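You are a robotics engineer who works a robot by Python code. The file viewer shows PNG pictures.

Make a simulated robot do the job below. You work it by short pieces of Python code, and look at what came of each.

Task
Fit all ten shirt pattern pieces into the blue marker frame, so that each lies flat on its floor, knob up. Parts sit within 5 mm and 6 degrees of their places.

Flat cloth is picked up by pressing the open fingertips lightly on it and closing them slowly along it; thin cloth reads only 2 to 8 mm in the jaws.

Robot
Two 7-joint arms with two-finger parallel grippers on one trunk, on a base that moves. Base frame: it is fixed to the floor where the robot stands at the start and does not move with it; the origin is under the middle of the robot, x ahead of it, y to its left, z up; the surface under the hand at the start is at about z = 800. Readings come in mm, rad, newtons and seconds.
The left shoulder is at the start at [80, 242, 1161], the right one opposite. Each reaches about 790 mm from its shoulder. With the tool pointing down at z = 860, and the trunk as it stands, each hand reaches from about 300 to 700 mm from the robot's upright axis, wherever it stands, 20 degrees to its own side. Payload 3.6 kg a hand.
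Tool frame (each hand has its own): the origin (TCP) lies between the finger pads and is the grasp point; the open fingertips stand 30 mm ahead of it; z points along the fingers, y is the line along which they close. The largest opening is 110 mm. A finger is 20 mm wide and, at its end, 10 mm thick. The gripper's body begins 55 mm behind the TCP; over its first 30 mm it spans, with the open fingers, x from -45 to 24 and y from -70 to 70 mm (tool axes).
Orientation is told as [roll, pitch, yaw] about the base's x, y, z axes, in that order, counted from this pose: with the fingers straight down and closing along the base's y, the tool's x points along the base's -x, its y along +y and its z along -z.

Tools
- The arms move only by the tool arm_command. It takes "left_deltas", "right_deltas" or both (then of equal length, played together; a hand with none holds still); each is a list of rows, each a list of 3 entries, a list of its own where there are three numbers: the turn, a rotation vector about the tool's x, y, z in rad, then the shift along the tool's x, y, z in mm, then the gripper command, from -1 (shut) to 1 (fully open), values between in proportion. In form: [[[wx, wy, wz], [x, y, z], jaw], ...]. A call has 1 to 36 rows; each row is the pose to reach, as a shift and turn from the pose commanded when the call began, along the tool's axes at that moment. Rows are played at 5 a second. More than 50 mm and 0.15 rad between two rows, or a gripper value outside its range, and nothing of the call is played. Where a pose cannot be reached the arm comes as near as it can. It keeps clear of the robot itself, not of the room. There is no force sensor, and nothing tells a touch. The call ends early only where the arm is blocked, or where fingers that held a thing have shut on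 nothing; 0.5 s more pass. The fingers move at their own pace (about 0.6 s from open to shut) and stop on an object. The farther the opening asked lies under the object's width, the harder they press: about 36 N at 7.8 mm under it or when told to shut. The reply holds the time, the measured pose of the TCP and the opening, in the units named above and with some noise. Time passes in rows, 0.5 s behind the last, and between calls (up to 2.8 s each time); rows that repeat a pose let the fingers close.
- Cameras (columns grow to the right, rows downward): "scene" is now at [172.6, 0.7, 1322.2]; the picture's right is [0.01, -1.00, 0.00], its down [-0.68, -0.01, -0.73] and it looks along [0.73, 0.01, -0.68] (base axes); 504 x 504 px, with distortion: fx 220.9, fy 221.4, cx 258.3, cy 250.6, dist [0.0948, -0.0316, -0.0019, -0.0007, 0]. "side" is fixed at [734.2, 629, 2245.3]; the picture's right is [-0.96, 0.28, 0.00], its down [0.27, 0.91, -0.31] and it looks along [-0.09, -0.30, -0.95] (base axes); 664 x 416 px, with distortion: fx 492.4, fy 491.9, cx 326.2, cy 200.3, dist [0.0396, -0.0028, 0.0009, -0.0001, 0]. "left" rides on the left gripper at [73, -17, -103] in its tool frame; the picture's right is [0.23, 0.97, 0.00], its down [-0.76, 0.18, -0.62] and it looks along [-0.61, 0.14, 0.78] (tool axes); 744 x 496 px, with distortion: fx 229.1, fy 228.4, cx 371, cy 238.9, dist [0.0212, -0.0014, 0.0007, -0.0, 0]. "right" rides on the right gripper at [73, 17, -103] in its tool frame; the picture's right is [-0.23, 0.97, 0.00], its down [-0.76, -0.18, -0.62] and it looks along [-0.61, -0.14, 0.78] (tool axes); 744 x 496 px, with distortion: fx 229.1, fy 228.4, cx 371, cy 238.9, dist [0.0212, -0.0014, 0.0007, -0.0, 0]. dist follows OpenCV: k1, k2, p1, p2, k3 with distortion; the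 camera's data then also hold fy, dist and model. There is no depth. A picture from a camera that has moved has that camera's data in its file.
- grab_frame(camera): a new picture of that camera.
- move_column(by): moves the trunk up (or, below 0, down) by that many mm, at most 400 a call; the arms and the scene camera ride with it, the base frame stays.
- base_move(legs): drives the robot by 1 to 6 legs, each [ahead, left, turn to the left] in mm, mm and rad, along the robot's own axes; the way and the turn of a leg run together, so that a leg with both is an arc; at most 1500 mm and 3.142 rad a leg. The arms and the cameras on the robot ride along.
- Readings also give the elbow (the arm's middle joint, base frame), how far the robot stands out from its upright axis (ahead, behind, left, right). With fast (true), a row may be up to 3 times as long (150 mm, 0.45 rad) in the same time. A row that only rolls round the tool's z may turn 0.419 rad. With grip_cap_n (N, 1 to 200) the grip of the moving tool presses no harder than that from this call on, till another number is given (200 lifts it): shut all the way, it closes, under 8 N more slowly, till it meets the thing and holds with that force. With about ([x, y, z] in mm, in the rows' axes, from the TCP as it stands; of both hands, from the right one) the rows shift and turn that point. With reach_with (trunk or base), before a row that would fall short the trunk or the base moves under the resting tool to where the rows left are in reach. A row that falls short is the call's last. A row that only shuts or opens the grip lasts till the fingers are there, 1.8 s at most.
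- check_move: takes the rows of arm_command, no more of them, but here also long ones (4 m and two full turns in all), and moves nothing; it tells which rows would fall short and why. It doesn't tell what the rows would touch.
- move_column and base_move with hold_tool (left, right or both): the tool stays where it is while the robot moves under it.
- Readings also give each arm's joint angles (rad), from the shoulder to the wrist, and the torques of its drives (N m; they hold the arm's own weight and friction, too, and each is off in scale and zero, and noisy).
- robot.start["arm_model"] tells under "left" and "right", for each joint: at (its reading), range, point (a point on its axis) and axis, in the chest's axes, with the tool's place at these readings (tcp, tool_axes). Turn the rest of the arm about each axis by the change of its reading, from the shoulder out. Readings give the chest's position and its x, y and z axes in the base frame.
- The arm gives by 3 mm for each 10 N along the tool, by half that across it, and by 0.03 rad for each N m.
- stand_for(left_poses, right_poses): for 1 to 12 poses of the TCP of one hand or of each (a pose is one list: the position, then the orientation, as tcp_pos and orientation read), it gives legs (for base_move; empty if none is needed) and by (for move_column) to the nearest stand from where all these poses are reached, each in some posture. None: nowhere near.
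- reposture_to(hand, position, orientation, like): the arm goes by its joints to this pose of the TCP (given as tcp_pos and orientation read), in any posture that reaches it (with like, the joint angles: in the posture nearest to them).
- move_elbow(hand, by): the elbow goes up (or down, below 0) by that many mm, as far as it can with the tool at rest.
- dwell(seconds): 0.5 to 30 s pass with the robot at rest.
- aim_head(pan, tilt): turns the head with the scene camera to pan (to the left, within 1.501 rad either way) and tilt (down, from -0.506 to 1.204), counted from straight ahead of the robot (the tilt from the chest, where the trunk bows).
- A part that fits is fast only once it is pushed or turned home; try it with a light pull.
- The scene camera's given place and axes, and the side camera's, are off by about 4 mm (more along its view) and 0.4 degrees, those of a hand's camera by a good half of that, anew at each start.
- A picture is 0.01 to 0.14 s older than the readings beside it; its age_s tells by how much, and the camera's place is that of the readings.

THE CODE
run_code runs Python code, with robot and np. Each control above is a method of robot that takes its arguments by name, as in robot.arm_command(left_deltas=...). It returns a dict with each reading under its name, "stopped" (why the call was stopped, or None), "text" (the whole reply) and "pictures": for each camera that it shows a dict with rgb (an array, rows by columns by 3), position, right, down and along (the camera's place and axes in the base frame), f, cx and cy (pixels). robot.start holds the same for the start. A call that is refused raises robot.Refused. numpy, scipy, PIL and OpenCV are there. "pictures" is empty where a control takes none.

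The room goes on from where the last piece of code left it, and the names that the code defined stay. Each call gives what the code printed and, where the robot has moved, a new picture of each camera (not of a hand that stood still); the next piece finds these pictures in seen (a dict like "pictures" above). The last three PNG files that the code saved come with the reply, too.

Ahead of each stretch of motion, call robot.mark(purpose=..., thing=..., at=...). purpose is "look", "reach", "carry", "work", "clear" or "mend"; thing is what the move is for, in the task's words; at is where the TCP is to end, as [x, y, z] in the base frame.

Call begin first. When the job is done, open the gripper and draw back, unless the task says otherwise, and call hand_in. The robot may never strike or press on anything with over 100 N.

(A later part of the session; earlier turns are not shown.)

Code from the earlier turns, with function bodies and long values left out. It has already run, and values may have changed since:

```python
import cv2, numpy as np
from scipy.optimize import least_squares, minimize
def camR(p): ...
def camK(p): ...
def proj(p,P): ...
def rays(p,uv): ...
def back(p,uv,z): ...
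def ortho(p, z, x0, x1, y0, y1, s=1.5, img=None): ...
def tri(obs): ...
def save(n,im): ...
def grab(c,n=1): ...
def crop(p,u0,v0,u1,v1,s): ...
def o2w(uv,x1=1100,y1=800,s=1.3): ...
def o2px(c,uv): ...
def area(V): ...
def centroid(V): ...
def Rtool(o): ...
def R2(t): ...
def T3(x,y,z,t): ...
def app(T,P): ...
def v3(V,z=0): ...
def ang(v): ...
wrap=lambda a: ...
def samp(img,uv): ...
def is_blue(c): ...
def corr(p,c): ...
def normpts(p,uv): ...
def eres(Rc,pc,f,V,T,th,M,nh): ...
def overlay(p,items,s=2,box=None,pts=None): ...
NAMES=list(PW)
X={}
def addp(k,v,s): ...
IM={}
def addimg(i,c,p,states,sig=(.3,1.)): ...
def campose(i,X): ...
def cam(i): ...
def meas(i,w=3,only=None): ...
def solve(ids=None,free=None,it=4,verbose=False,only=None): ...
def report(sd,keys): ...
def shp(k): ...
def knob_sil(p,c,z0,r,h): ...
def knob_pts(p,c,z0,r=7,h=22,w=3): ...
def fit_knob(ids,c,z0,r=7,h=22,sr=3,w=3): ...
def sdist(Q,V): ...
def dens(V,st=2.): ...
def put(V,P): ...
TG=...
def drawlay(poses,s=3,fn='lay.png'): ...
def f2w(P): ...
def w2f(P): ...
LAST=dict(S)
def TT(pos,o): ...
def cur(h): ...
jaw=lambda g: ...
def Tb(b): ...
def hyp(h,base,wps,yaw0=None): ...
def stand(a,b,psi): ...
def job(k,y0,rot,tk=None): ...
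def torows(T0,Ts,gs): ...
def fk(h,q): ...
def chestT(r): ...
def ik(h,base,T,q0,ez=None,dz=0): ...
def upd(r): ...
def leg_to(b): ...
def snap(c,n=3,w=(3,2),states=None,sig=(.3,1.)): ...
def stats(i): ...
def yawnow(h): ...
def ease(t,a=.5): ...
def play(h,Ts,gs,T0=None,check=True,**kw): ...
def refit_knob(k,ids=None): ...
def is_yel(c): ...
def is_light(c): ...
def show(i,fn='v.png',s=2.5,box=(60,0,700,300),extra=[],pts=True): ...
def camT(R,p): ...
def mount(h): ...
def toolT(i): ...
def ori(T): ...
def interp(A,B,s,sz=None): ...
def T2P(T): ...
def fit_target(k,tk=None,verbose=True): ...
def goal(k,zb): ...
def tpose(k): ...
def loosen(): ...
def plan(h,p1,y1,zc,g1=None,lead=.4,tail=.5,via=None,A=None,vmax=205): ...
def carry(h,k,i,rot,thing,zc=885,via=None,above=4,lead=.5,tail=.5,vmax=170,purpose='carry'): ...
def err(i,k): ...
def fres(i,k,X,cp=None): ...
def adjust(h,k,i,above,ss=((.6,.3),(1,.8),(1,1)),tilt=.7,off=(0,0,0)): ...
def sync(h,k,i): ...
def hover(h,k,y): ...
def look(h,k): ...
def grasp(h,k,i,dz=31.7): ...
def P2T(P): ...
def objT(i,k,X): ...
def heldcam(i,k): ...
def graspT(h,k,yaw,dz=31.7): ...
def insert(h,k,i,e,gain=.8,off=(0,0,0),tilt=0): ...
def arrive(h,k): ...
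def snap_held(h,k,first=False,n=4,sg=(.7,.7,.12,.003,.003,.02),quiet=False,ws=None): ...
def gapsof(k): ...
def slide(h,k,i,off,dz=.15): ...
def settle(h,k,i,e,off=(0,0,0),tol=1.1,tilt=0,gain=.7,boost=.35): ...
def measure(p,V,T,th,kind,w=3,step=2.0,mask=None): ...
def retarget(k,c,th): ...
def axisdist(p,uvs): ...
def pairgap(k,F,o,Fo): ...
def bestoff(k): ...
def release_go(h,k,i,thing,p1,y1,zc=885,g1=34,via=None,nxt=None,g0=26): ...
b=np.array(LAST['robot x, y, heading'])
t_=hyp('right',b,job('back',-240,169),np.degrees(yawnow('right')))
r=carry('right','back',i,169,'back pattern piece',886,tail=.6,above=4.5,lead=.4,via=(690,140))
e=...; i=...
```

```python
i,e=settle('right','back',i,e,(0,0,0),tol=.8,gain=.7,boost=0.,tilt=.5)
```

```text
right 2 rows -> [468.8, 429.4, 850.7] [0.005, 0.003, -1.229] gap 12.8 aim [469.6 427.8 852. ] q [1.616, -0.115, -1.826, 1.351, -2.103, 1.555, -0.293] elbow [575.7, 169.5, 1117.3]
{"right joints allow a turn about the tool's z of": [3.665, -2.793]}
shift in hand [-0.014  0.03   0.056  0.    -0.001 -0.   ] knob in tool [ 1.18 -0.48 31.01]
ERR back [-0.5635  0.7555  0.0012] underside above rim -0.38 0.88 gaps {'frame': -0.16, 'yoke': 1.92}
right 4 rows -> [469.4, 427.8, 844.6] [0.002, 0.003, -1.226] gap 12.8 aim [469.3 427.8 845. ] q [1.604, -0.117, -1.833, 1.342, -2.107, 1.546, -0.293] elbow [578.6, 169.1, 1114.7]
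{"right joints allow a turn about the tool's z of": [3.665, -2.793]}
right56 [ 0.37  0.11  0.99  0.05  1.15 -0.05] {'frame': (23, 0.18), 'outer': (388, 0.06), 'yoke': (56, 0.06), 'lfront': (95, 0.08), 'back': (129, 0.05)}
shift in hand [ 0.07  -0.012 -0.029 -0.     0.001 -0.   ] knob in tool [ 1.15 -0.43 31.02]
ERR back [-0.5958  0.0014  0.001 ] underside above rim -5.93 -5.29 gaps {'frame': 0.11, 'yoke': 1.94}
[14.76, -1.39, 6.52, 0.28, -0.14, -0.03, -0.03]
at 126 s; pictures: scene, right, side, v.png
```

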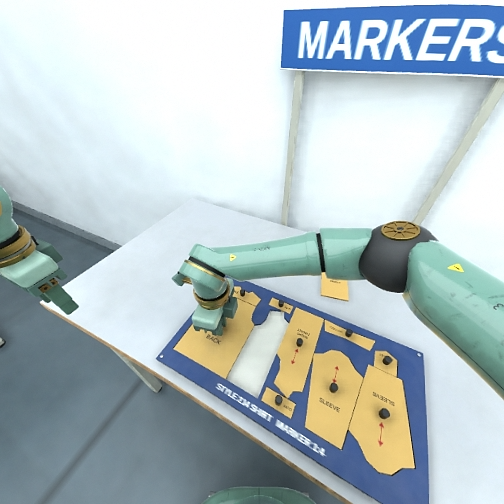

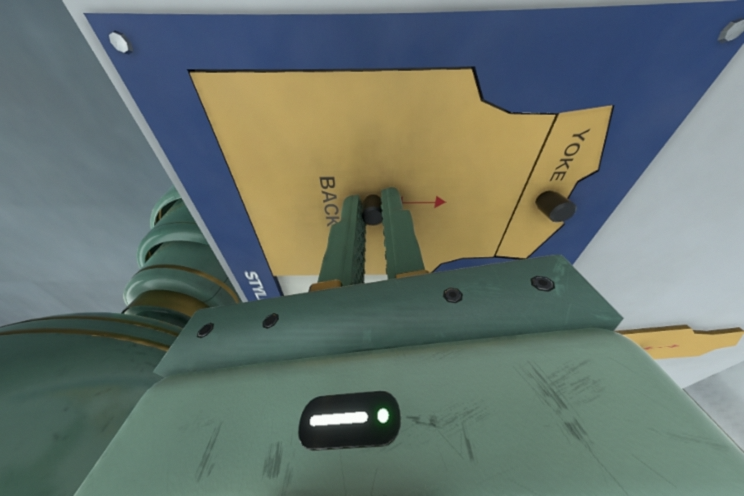

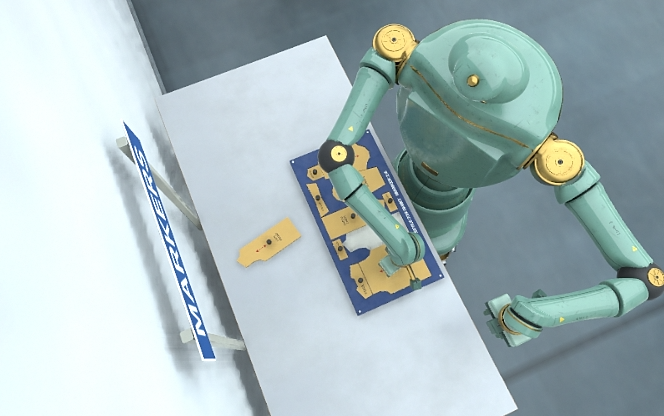

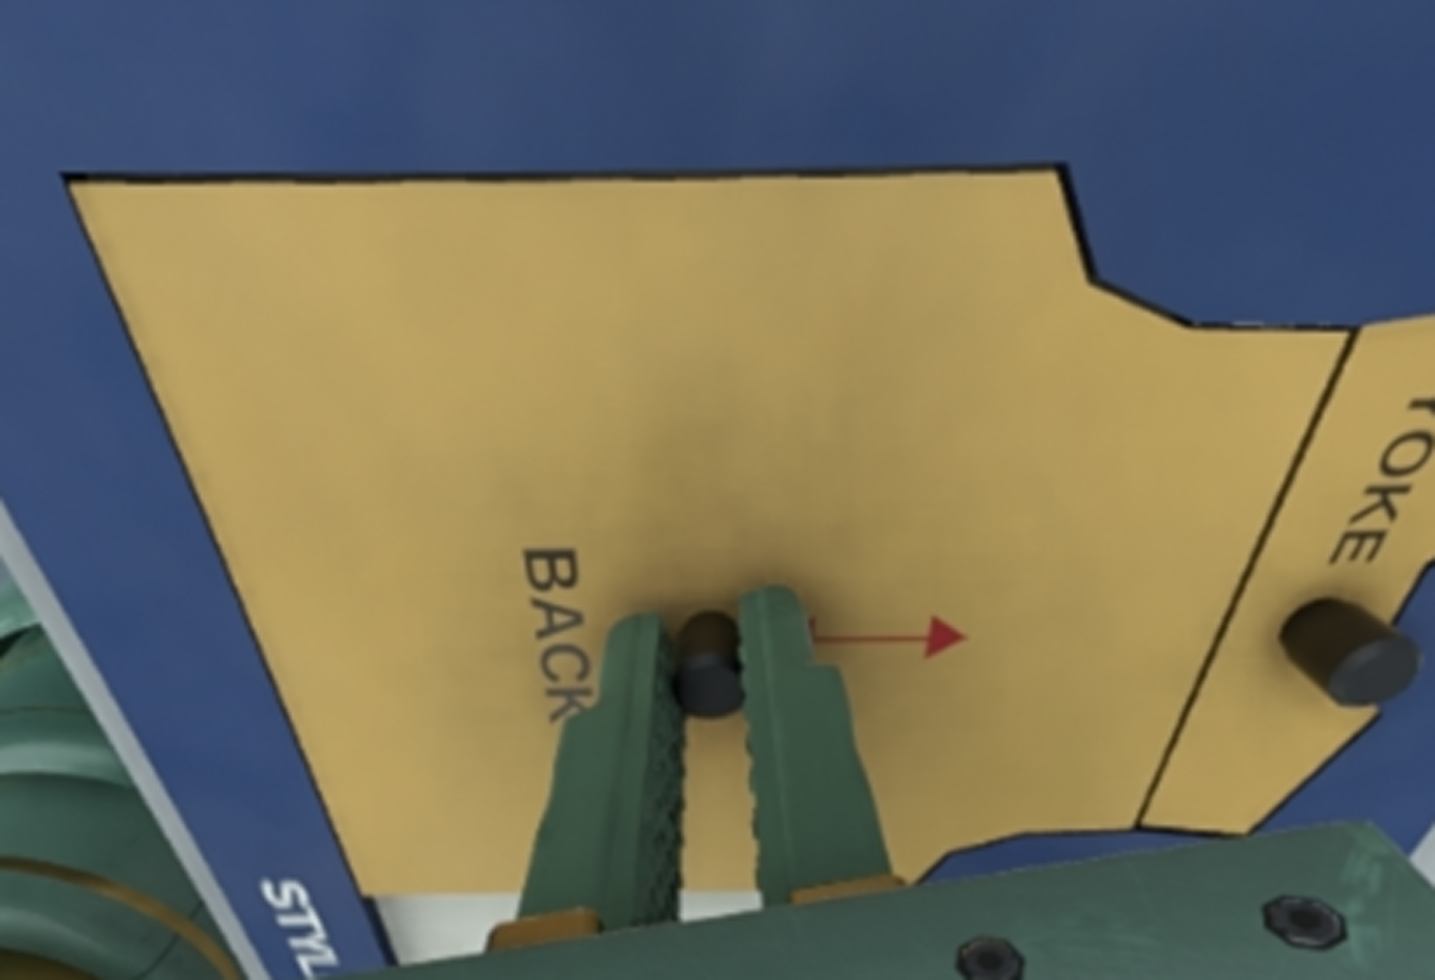

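```python
i,e=slide('right','back',i,(-.2,1.5,0),dz=0)
# better start for the left front outline: mirror of the right front
Vm=(shp('rfront')*[1,-1])[[1,0,8,7,6,5,4,3,2]];x=least_squares(lambda x:(put(Vm,x)-shp('lfront')).ravel(),[0,0,0],loss='cauchy',f_scale=.4);print(x.fun.round(1))
addp('S_lfront',put(Vm,x.x),1.)
for q in IM:
    if IM[q]['states'].get('lfront')=='t': meas(q,2,['lfront'])
b=np.array(LAST['robot x, y, heading']);refit_knob('lfront');t_=hyp('right',b,job('lfront',-70,-12),np.degrees(yawnow('right')));print(t_);assert t_=='ok'
r=release_go('right','back',i,'back pattern piece',hover('right','lfront',-70),-70,zc=882,g1=36,nxt='left front pattern piece',g0=24)
i=look('right','lfront');show(i,box=(200,0,600,300),s=3)
```

```text
right 2 rows -> [469.9, 430.8, 845.3] [0.004, 0.003, -1.228] gap 12.8 aim [469.1 429.1 845.3] q [1.604, -0.12, -1.833, 1.333, -2.105, 1.548, -0.297] elbow [574.0, 170.6, 1115.8]
{"right joints allow a turn about the tool's z of": [3.665, -2.793]}
shift in hand [-0.142 -0.054  0.036  0.001 -0.001 -0.001] knob in tool [ 1.09 -0.61 30.98]
ERR back [-0.0079  1.1408 -0.0017] underside above rim -5.87 -5.1 gaps {'frame': -0.5, 'yoke': 1.23}
[-0.   0.1 -0.1 -0.1  0.  -0.   1.6  0.6 -0.1 -0.4 -0.   0.   2.4  0.2  0.3 -0.6 -0.2  0.1]
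knob lfront [804.32 257.58   6.53  17.84] 9 0.3
ok
right 1 rows -> [469.4, 429.8, 844.7] [0.002, 0.001, -1.228] gap 23.6 aim [469.5 428.9 845.4] q [1.602, -0.122, -1.833, 1.33, -2.103, 1.546, -0.3] elbow [575.1, 170.7, 1114.1]
{"right joints allow a turn about the tool's z of": [3.665, -2.793]}
right 16 rows -> [804.9, 260.2, 871.5] [0.001, -0.003, -1.218] gap 35.8 aim [804.5 257.6 872. ] q [1.7, 0.447, -1.887, 1.028, -1.866, 1.508, -1.211] elbow [665.6, 18.7, 1142.8]
{"right joints allow a turn about the tool's z of": [4.363, -1.745]}
right58 [-0.59  0.77  0.31 -0.17  0.21 -2.22] {'outer': (164, 0.05), 'sleeveA': (58, 0.09), 'cuffA': (14, 0.08), 'lfront': (201, 0.08), 'collar': (37, 0.04), 'rfront': (40, 0.03)}
knob lfront [804.46 257.51   6.52  17.74] 10 0.34
lfront [[-88.36, 37.66], [-86.97, -36.06], [87.86, -32.81], [95.67, -15.73], [111.22, -9.47], [98.94, 24.24], [71.32, 21.75], [52.16, 27.5], [42.87, 40.16]] knob [1.82044691 0.73436177] [2.03728402 0.85240151]
target lfront [  88.5922 -180.1019   -0.0239    0.5914] min gap 0.42
placed sleeveA [0.5733 0.4695 0.0001]
placed cuffA [-0.5924  0.5356  0.0041]
placed yoke [0.5793 0.687  0.0009]
placed sleeveB [0.3206 0.7223 0.0008]
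placed cuffB [-0.2786  0.0943 -0.0042]
placed collar [-0.2637 -0.1026 -0.0026]
placed back [-0.0079  1.1408 -0.0017]
placed pocket [0.4624 0.4752 0.0013]
placed rfront [0.2557 0.2929 0.0005]
at 131 s; pictures: scene, right, side, v.png
```

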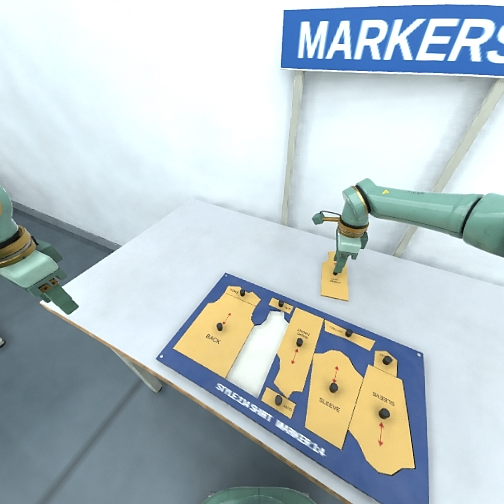

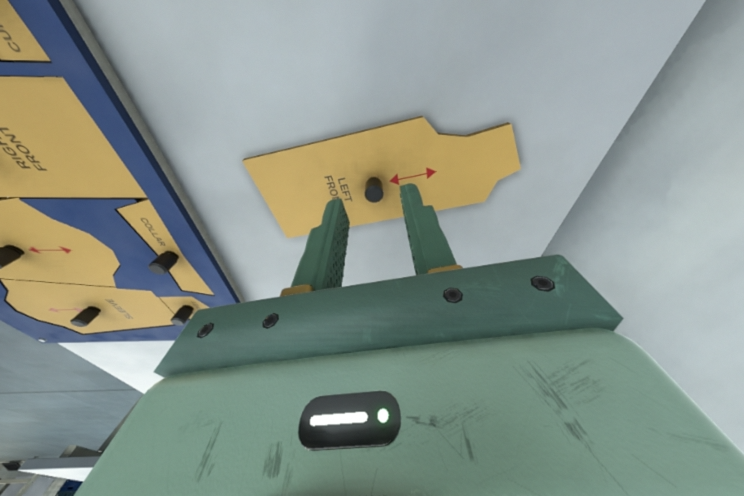

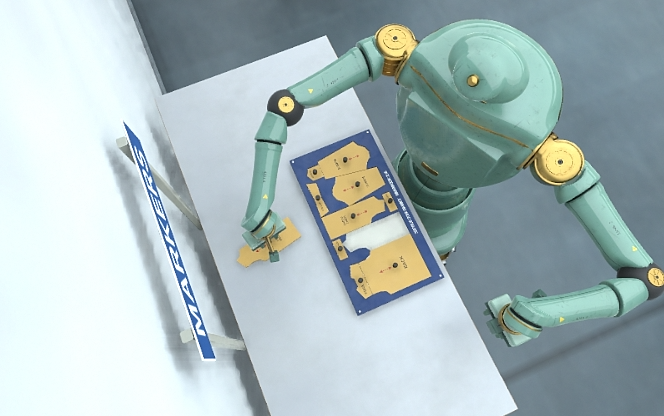

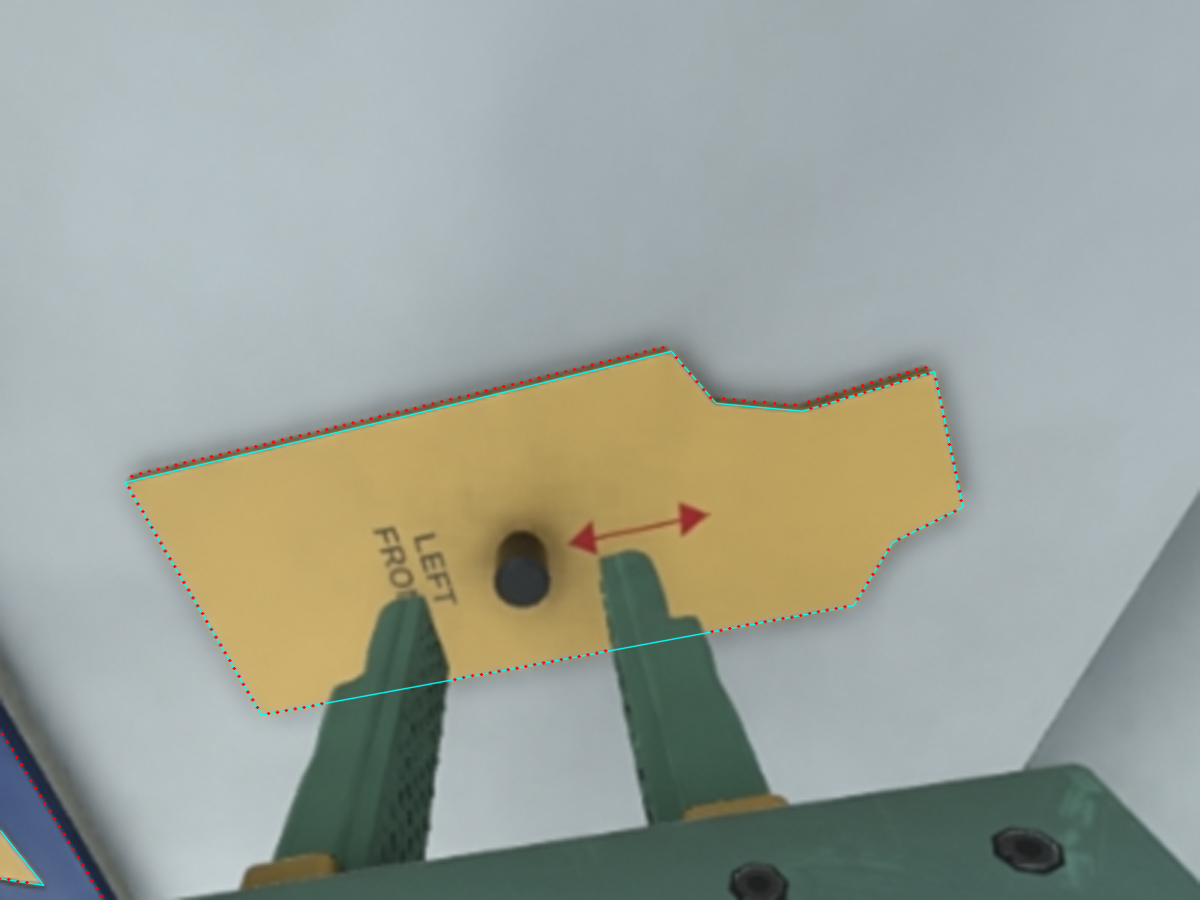

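```python
addp('P_back_f',f2w(TG['back']+[0,.7,-.001]),[.5,.4,.004])
i=grasp('right','lfront',i,31.6)
r=carry('right','lfront',i,-12,'left front pattern piece',884,tail=.6,above=4.5,lead=.5)
if not r['stopped']: i,e=arrive('right','lfront');gapsof('lfront');off=bestoff('lfront');print(T2P(objT(i,'lfront',X)[0]))
```

```text
right 5 rows -> [805.1, 257.7, 838.7] [-0.001, -0.002, -1.218] gap 12.7 aim [804.7 257.6 837.6] q [1.634, 0.428, -1.883, 0.974, -1.866, 1.454, -1.216] elbow [660.0, 25.1, 1121.6]
{"right joints allow a turn about the tool's z of": [4.363, -1.745]}
right59 [ 0.47 -0.28  0.24  0.46  1.7   0.19] {'outer': (148, 0.04), 'sleeveA': (42, 0.2), 'collar': (42, 0.08), 'rfront': (30, 0.02), 'lfront': (245, 0.05)}
shift in hand [-0.938 -0.075 -0.207  0.    -0.001  0.001] knob in tool [ 0.49 -0.62 32.6 ]
right 19 rows -> [489.5, 320.6, 858.4] [-0.001, 0.003, -1.436] gap 12.7 aim [488.2 320.3 857. ] q [1.634, 0.229, -1.826, 1.85, -2.222, 1.587, 0.07] elbow [641.2, 82.9, 1121.7]
{"right joints allow a turn about the tool's z of": [3.316, -3.142]}
right60 [-0.25 -0.09  0.83 -0.43  0.68 -1.06] {'frame': (16, 0.15), 'outer': (219, 0.04), 'cuffA': (37, 0.27), 'yoke': (28, 0.24), 'cuffB': (11, 0.05), 'back': (171, 0.12), 'rfront': (18, 0.06), 'lfront': (64, 0.07)}
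shift in hand [ 0.029 -0.057  0.089 -0.001  0.002 -0.001] knob in tool [ 0.42 -0.6  32.54]
target lfront [  88.6083 -180.1081   -0.0237    0.5791] min gap 0.43
ERR lfront [ 1.3521 -0.2683 -0.0016] underside above rim 5.14 5.46 gaps {'frame': -0.88, 'cuffA': -0.77, 'back': 2.14, 'rfront': 0.34}
[[0.54, 0.55, 0.56], [0.56, 0.62, 18.06], [0.63, 0.57, 0.5], [0.62, 0.68, 0.74], [4.33, 0.53, 0.5], [0.68, 0.68, 0.69], [0.62, 0.6, 0.59], [0.43, 0.48, 0.53], [13.42, 65.92, 13.67]]
best [-0.05 -0.07 -0.03] gap 0.5
[487.09084131 319.59466343 825.24594557   0.00368311  -0.00026471   0.10526523]
at 137 s; pictures: scene, right, side, v.png
```

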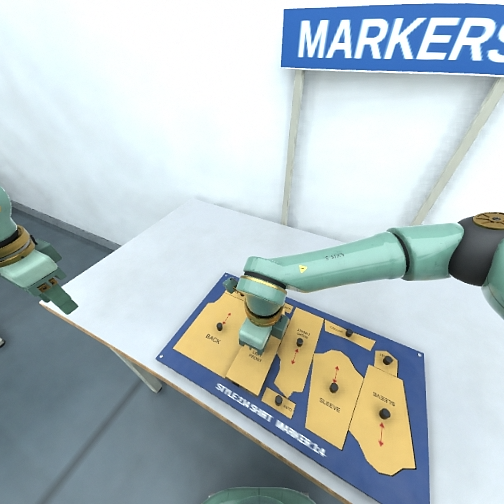

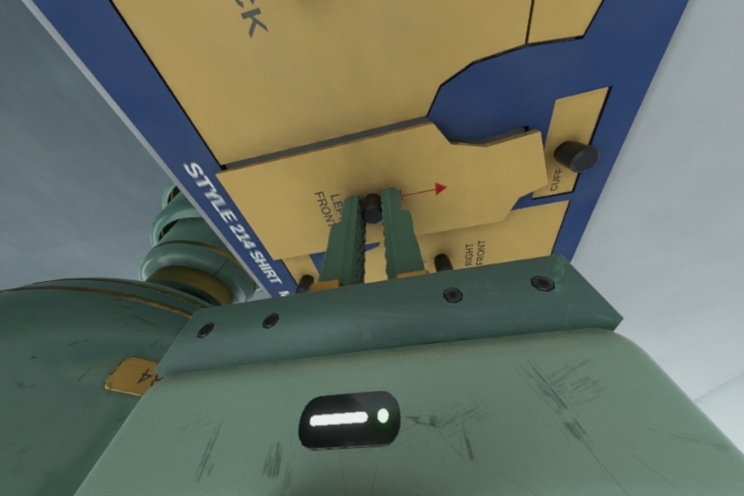

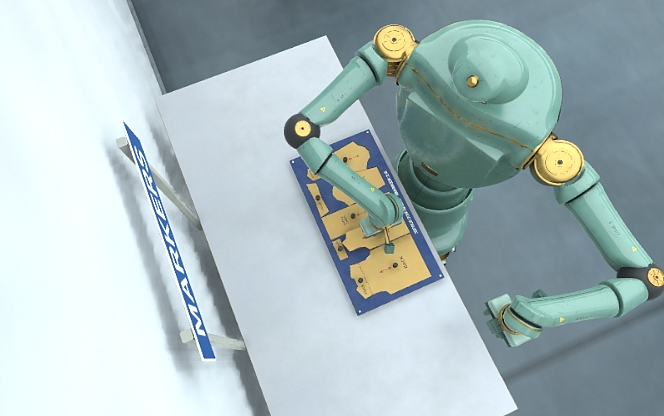

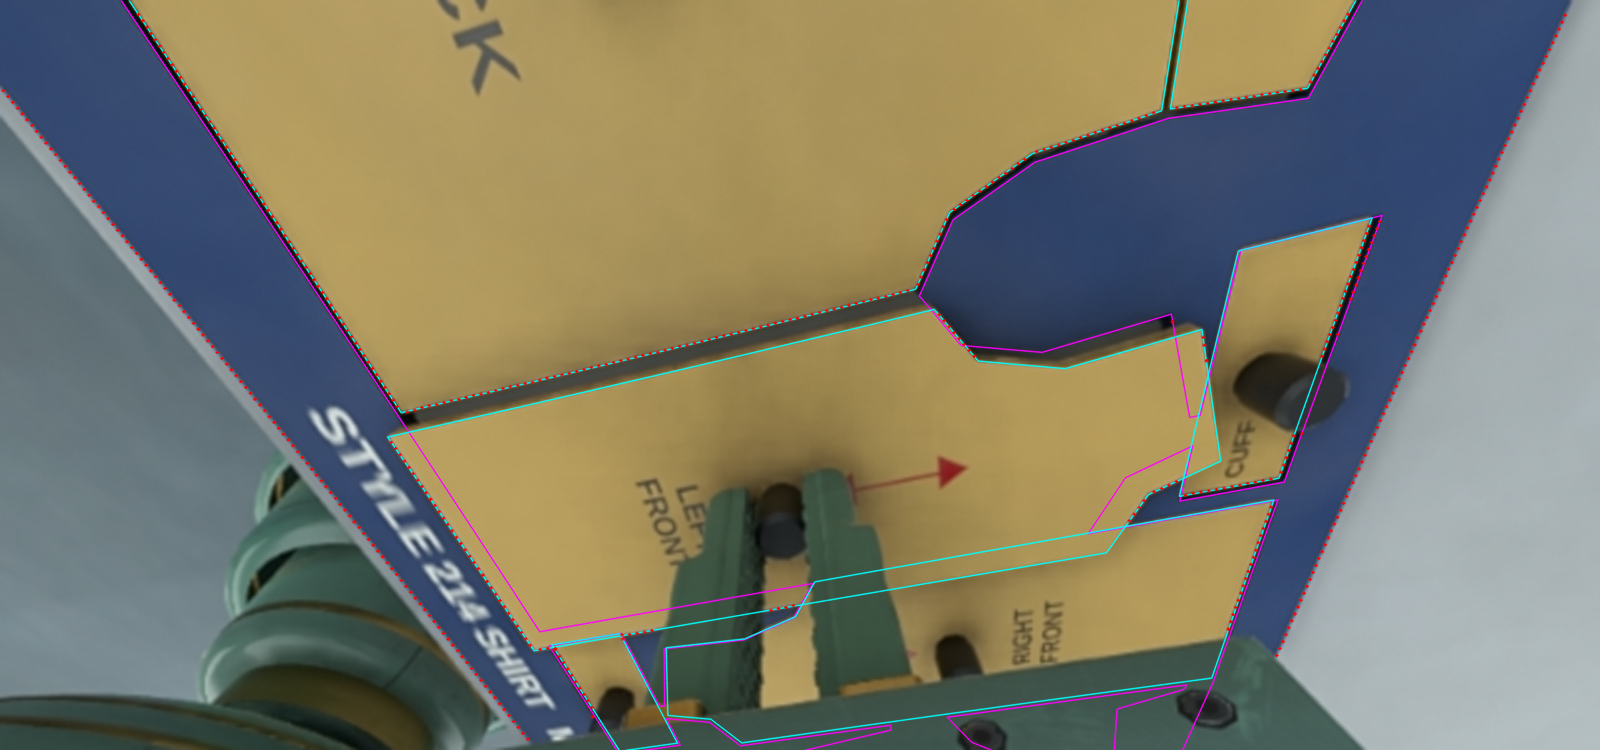

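```python
i,e=settle('right','lfront',i,e,(-.1,.05,0),tol=.8,gain=.7,boost=.3,tilt=0)
```

```text
right 2 rows -> [487.9, 320.8, 853.8] [-0.001, 0.003, -1.436] gap 12.7 aim [487.7 320.3 853.5] q [1.625, 0.223, -1.831, 1.847, -2.231, 1.581, 0.077] elbow [639.3, 87.5, 1119.4]
{"right joints allow a turn about the tool's z of": [3.316, -3.316]}
shift in hand [ 0.023  0.04   0.06  -0.    -0.    -0.   ] knob in tool [ 0.45 -0.58 32.49]
ERR lfront [-0.7873  0.1136 -0.0018] underside above rim 0.9 1.21 gaps {'frame': -0.29, 'cuffA': 1.37, 'back': 1.75, 'rfront': 0.69}
right 4 rows -> [488.2, 321.1, 846.6] [-0.001, 0.003, -1.436] gap 12.7 aim [487.8 320.2 846.5] q [1.611, 0.222, -1.84, 1.834, -2.238, 1.569, 0.075] elbow [641.8, 85.8, 1111.2]
{"right joints allow a turn about the tool's z of": [3.316, -3.316]}
right62 [ 0.64 -0.03  1.44 -1.03  2.17  1.15] {'frame': (26, 0.11), 'outer': (228, 0.04), 'cuffA': (41, 0.06), 'yoke': (29, 0.07), 'cuffB': (9, 0.04), 'back': (110, 0.06), 'rfront': (16, 0.06), 'lfront': (92, 0.05)}
shift in hand [-0.099  0.045  0.053 -0.002 -0.     0.   ] knob in tool [ 0.48 -0.66 32.44]
ERR lfront [ 0.5482  0.1202 -0.0015] underside above rim -5.99 -5.78 gaps {'frame': -0.08, 'cuffA': 0.03, 'back': 1.77, 'rfront': 0.73}
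[12.82, -1.54, 6.0, 0.82, 0.04, 0.08, -0.01]
at 139 s; pictures: scene, right, side, v.png
```

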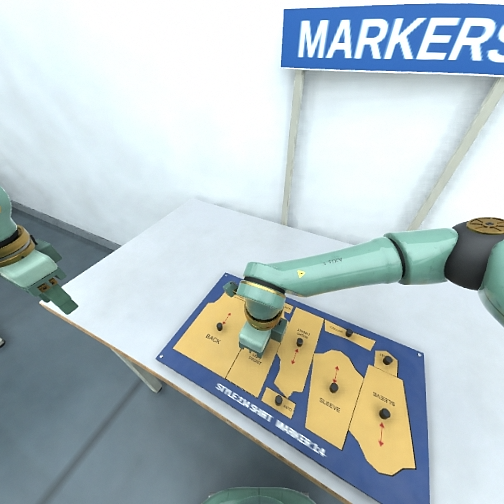

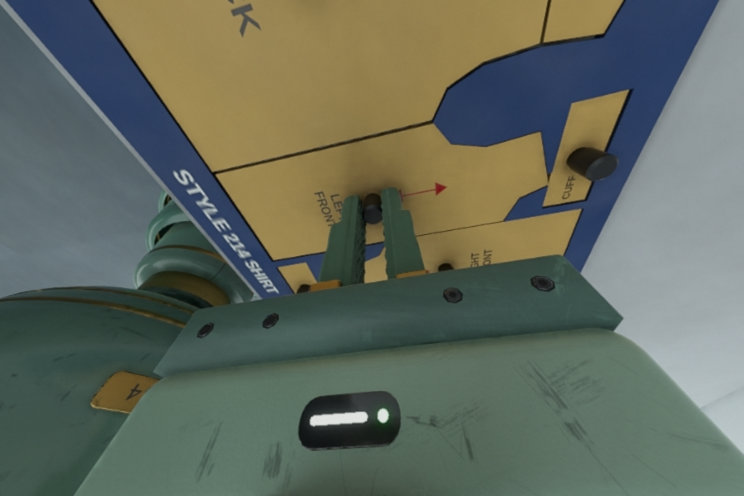

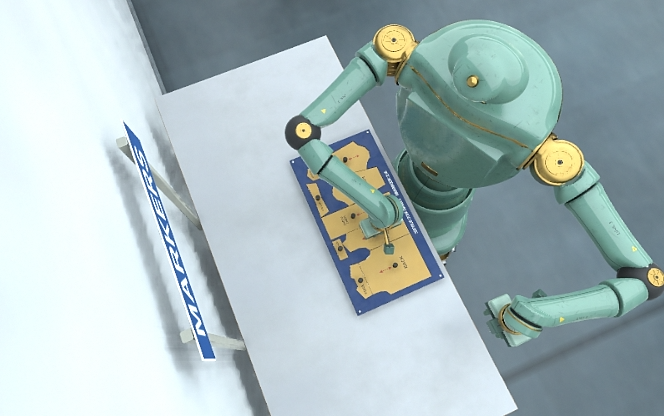

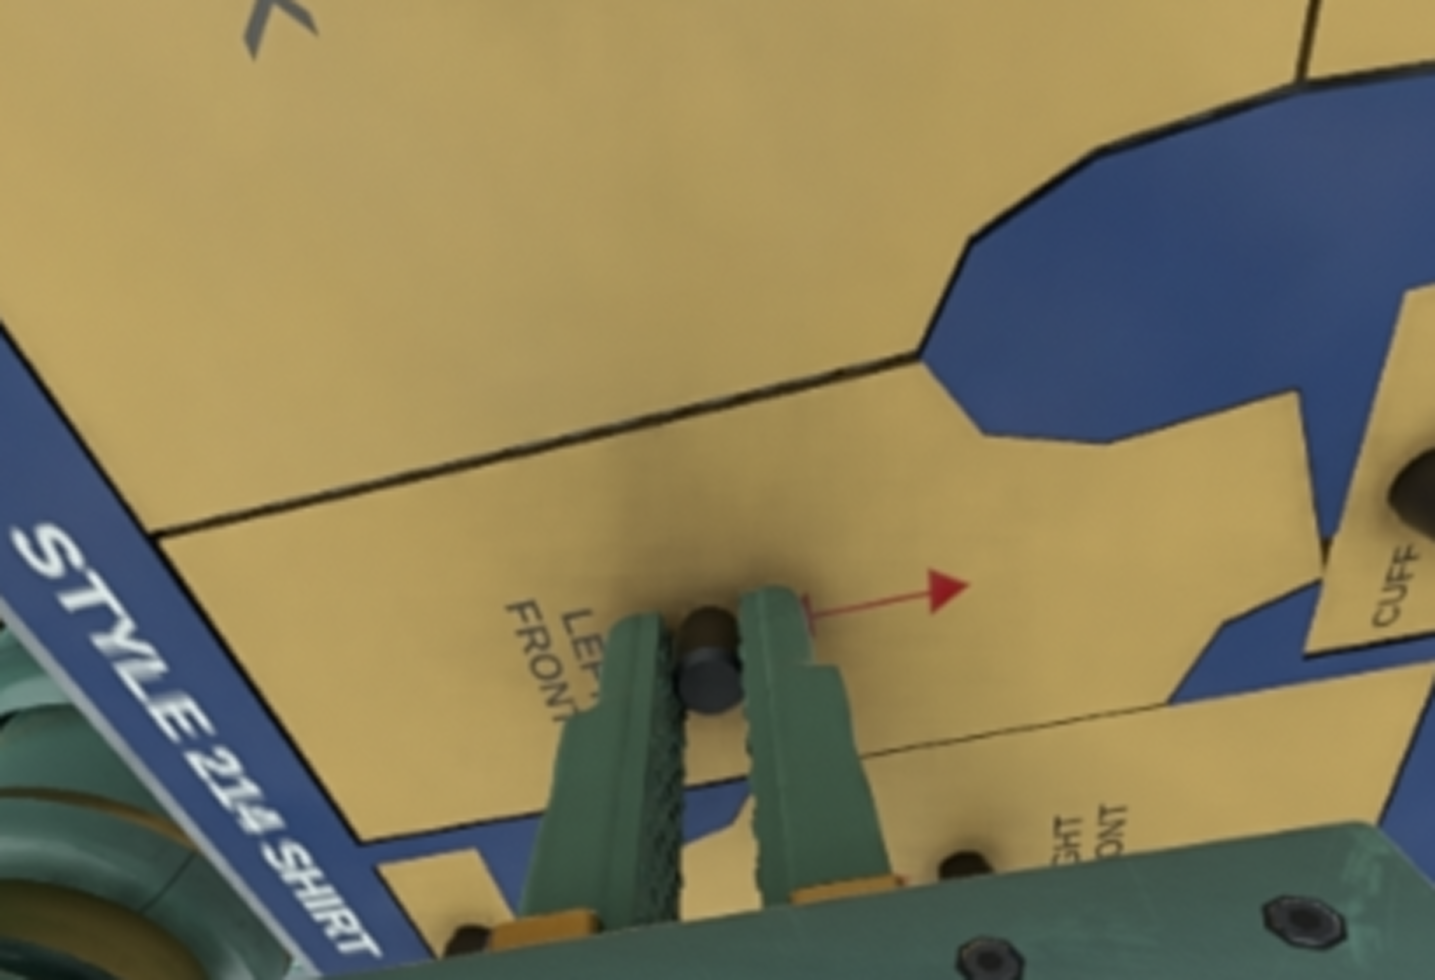

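```python
r=release_go('right','lfront',i,'left front pattern piece',[690,-10,1000],-60,zc=1000,g1=110,via=(650,200),g0=24)
ids=[snap(c,6,sig=(.8,1.5)) for c in('side','scene','left')]
solve(ids,lambda q:q[:2]=='i_' or q.endswith('_f'),3)
for o in NAMES:
    fit_target(o,verbose=False);d=w2f(tpose(o))-TG[o];c=put(centroid(shp(o))[None],tpose(o))[0]
    x,n,e_=fit_knob(ids,c,X['zf'][0]-1,6.2,17.5,3,2)
    print(o,'off mm',d[:2].round(1),'deg',np.degrees(wrap(d[2])).round(2),'knob vs expected',(x[:2]-c).round(1),'h',x[3].round(1),n)
save('a.png',ortho(cam(ids[1]),814.5,320,700,-40,560,2.5));save('b.png',ortho(cam(ids[0]),814.5,320,700,-40,560,2))
```

```text
right 1 rows -> [488.8, 320.1, 844.7] [-0.001, 0.001, -1.436] gap 23.7 aim [488.7 320.3 846.5] q [1.611, 0.22, -1.841, 1.831, -2.238, 1.571, 0.073] elbow [641.8, 85.8, 1111.2]
{"right joints allow a turn about the tool's z of": [3.316, -3.316]}
right 16 rows -> [692.0, -8.4, 999.6] [-0.003, 0.0, -1.048] gap 109.0 aim [ 690.  -10. 1000.] q [2.194, 1.466, -1.951, 2.161, -2.133, 1.962, -1.463] elbow [577.8, -275.7, 1178.5]
{"right joints allow a turn about the tool's z of": [4.363, -1.571]}
sleeveA off mm [0.6 0.3] deg 0.04 knob vs expected [ 0.7 -0.3] h 16.8 2
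cuffA off mm [-0.3  0.2] deg 0.15 knob vs expected [-0.  -0.1] h 19.0 3
yoke off mm [0.3 0.5] deg 0.17 knob vs expected [0.4 0.3] h 17.2 2
lfront off mm [ 0.5 -0. ] deg -0.03 knob vs expected [ 0.4 -0.4] h 17.2 3
sleeveB off mm [0.2 0.8] deg 0.06 knob vs expected [ 0.3 -0.1] h 17.9 2
cuffB off mm [-0.  0.] deg -0.18 knob vs expected [0.3 0.1] h 19.4 2
collar off mm [-0.1 -0.2] deg -0.24 knob vs expected [ 0.8 -0.2] h 18.4 2
back off mm [0.1 0.8] deg -0.03 knob vs expected [ 0.4 -0.1] h 17.1 3
pocket off mm [0.6 0.6] deg -0.32 knob vs expected [ 0.3 -0.4] h 16.9 3
rfront off mm [0.3 0.2] deg -0.01 knob vs expected [ 0.4 -0.3] h 18.4 3
at 143 s; pictures: scene, right, side, a.png, b.png
```

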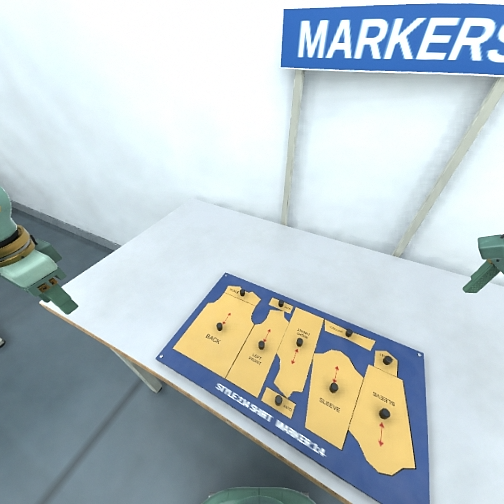

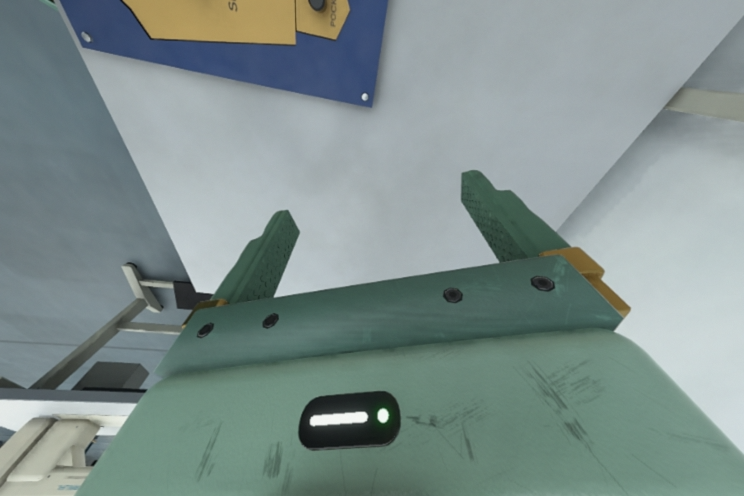

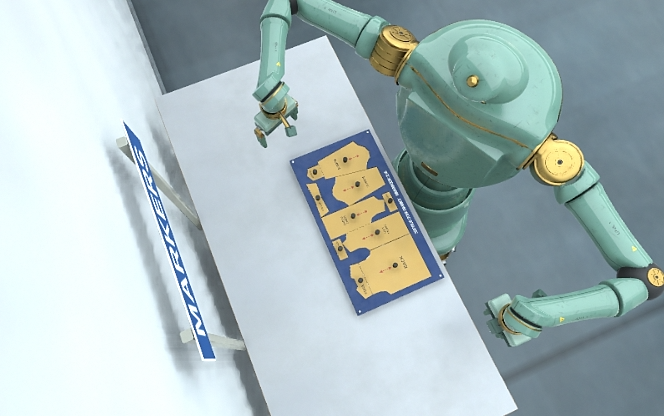

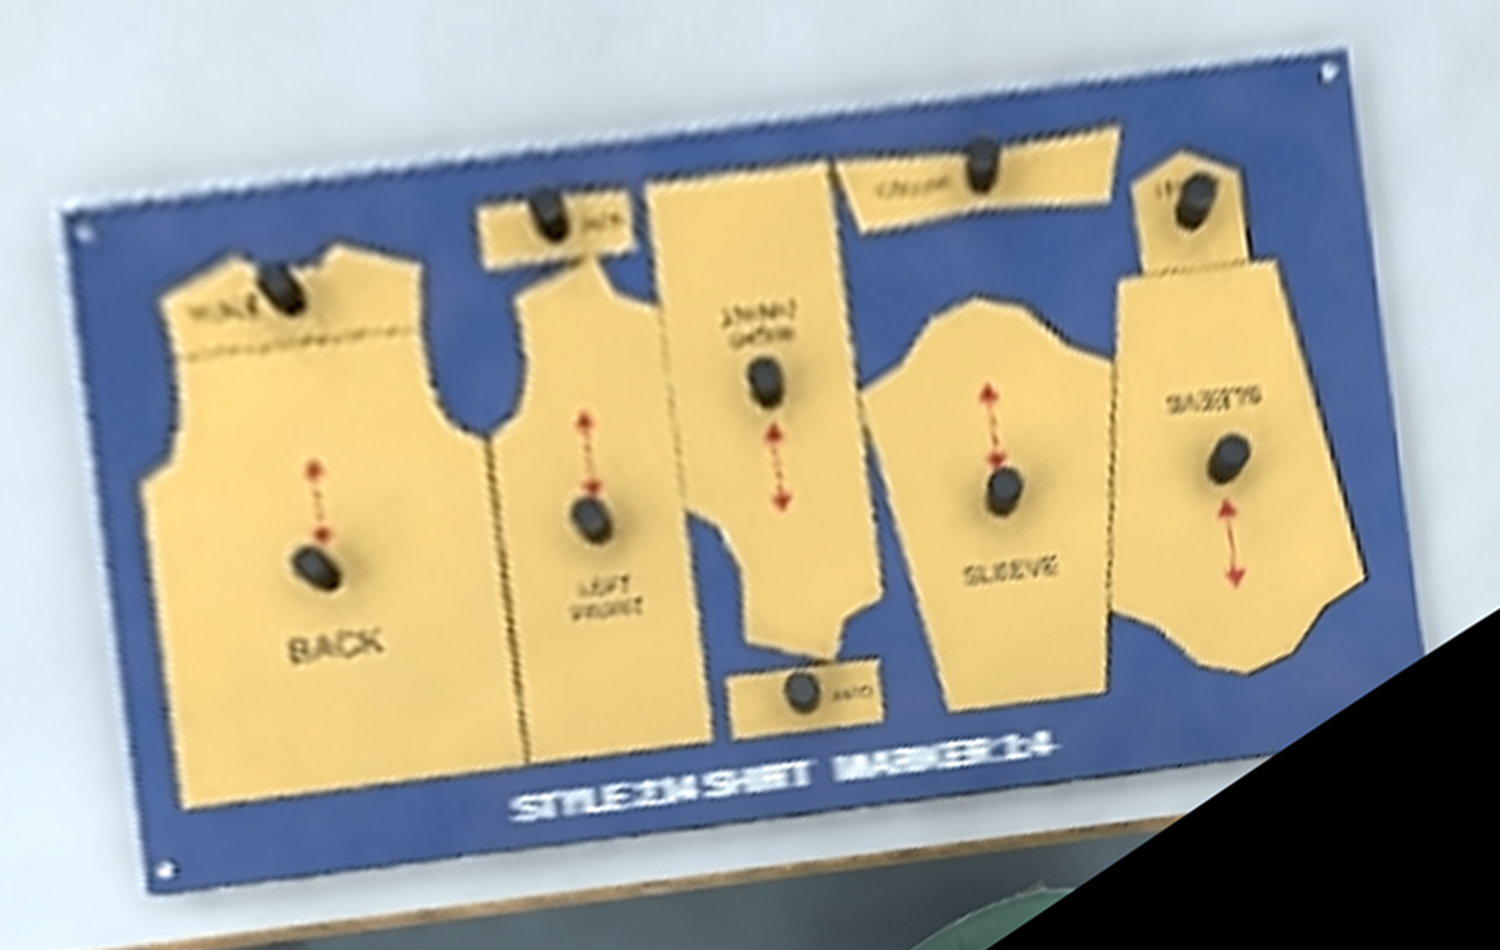

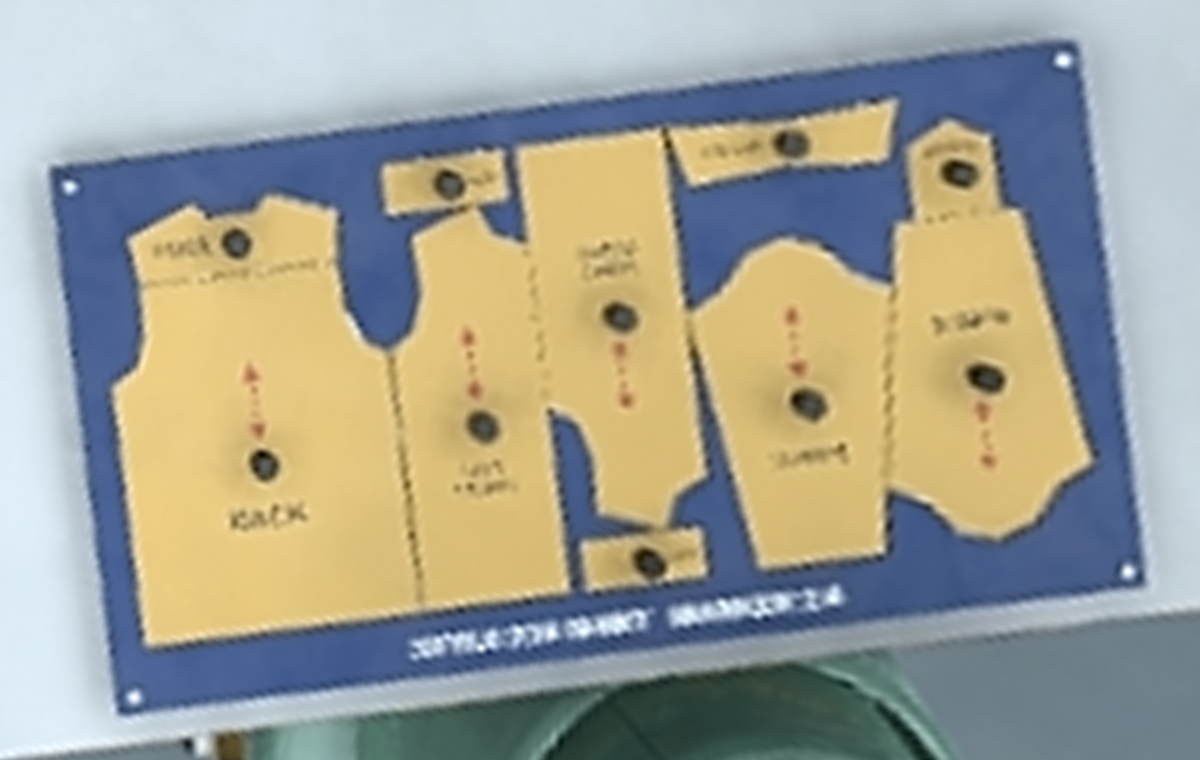

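Request:
hand_in()

```text
Handed in.
```

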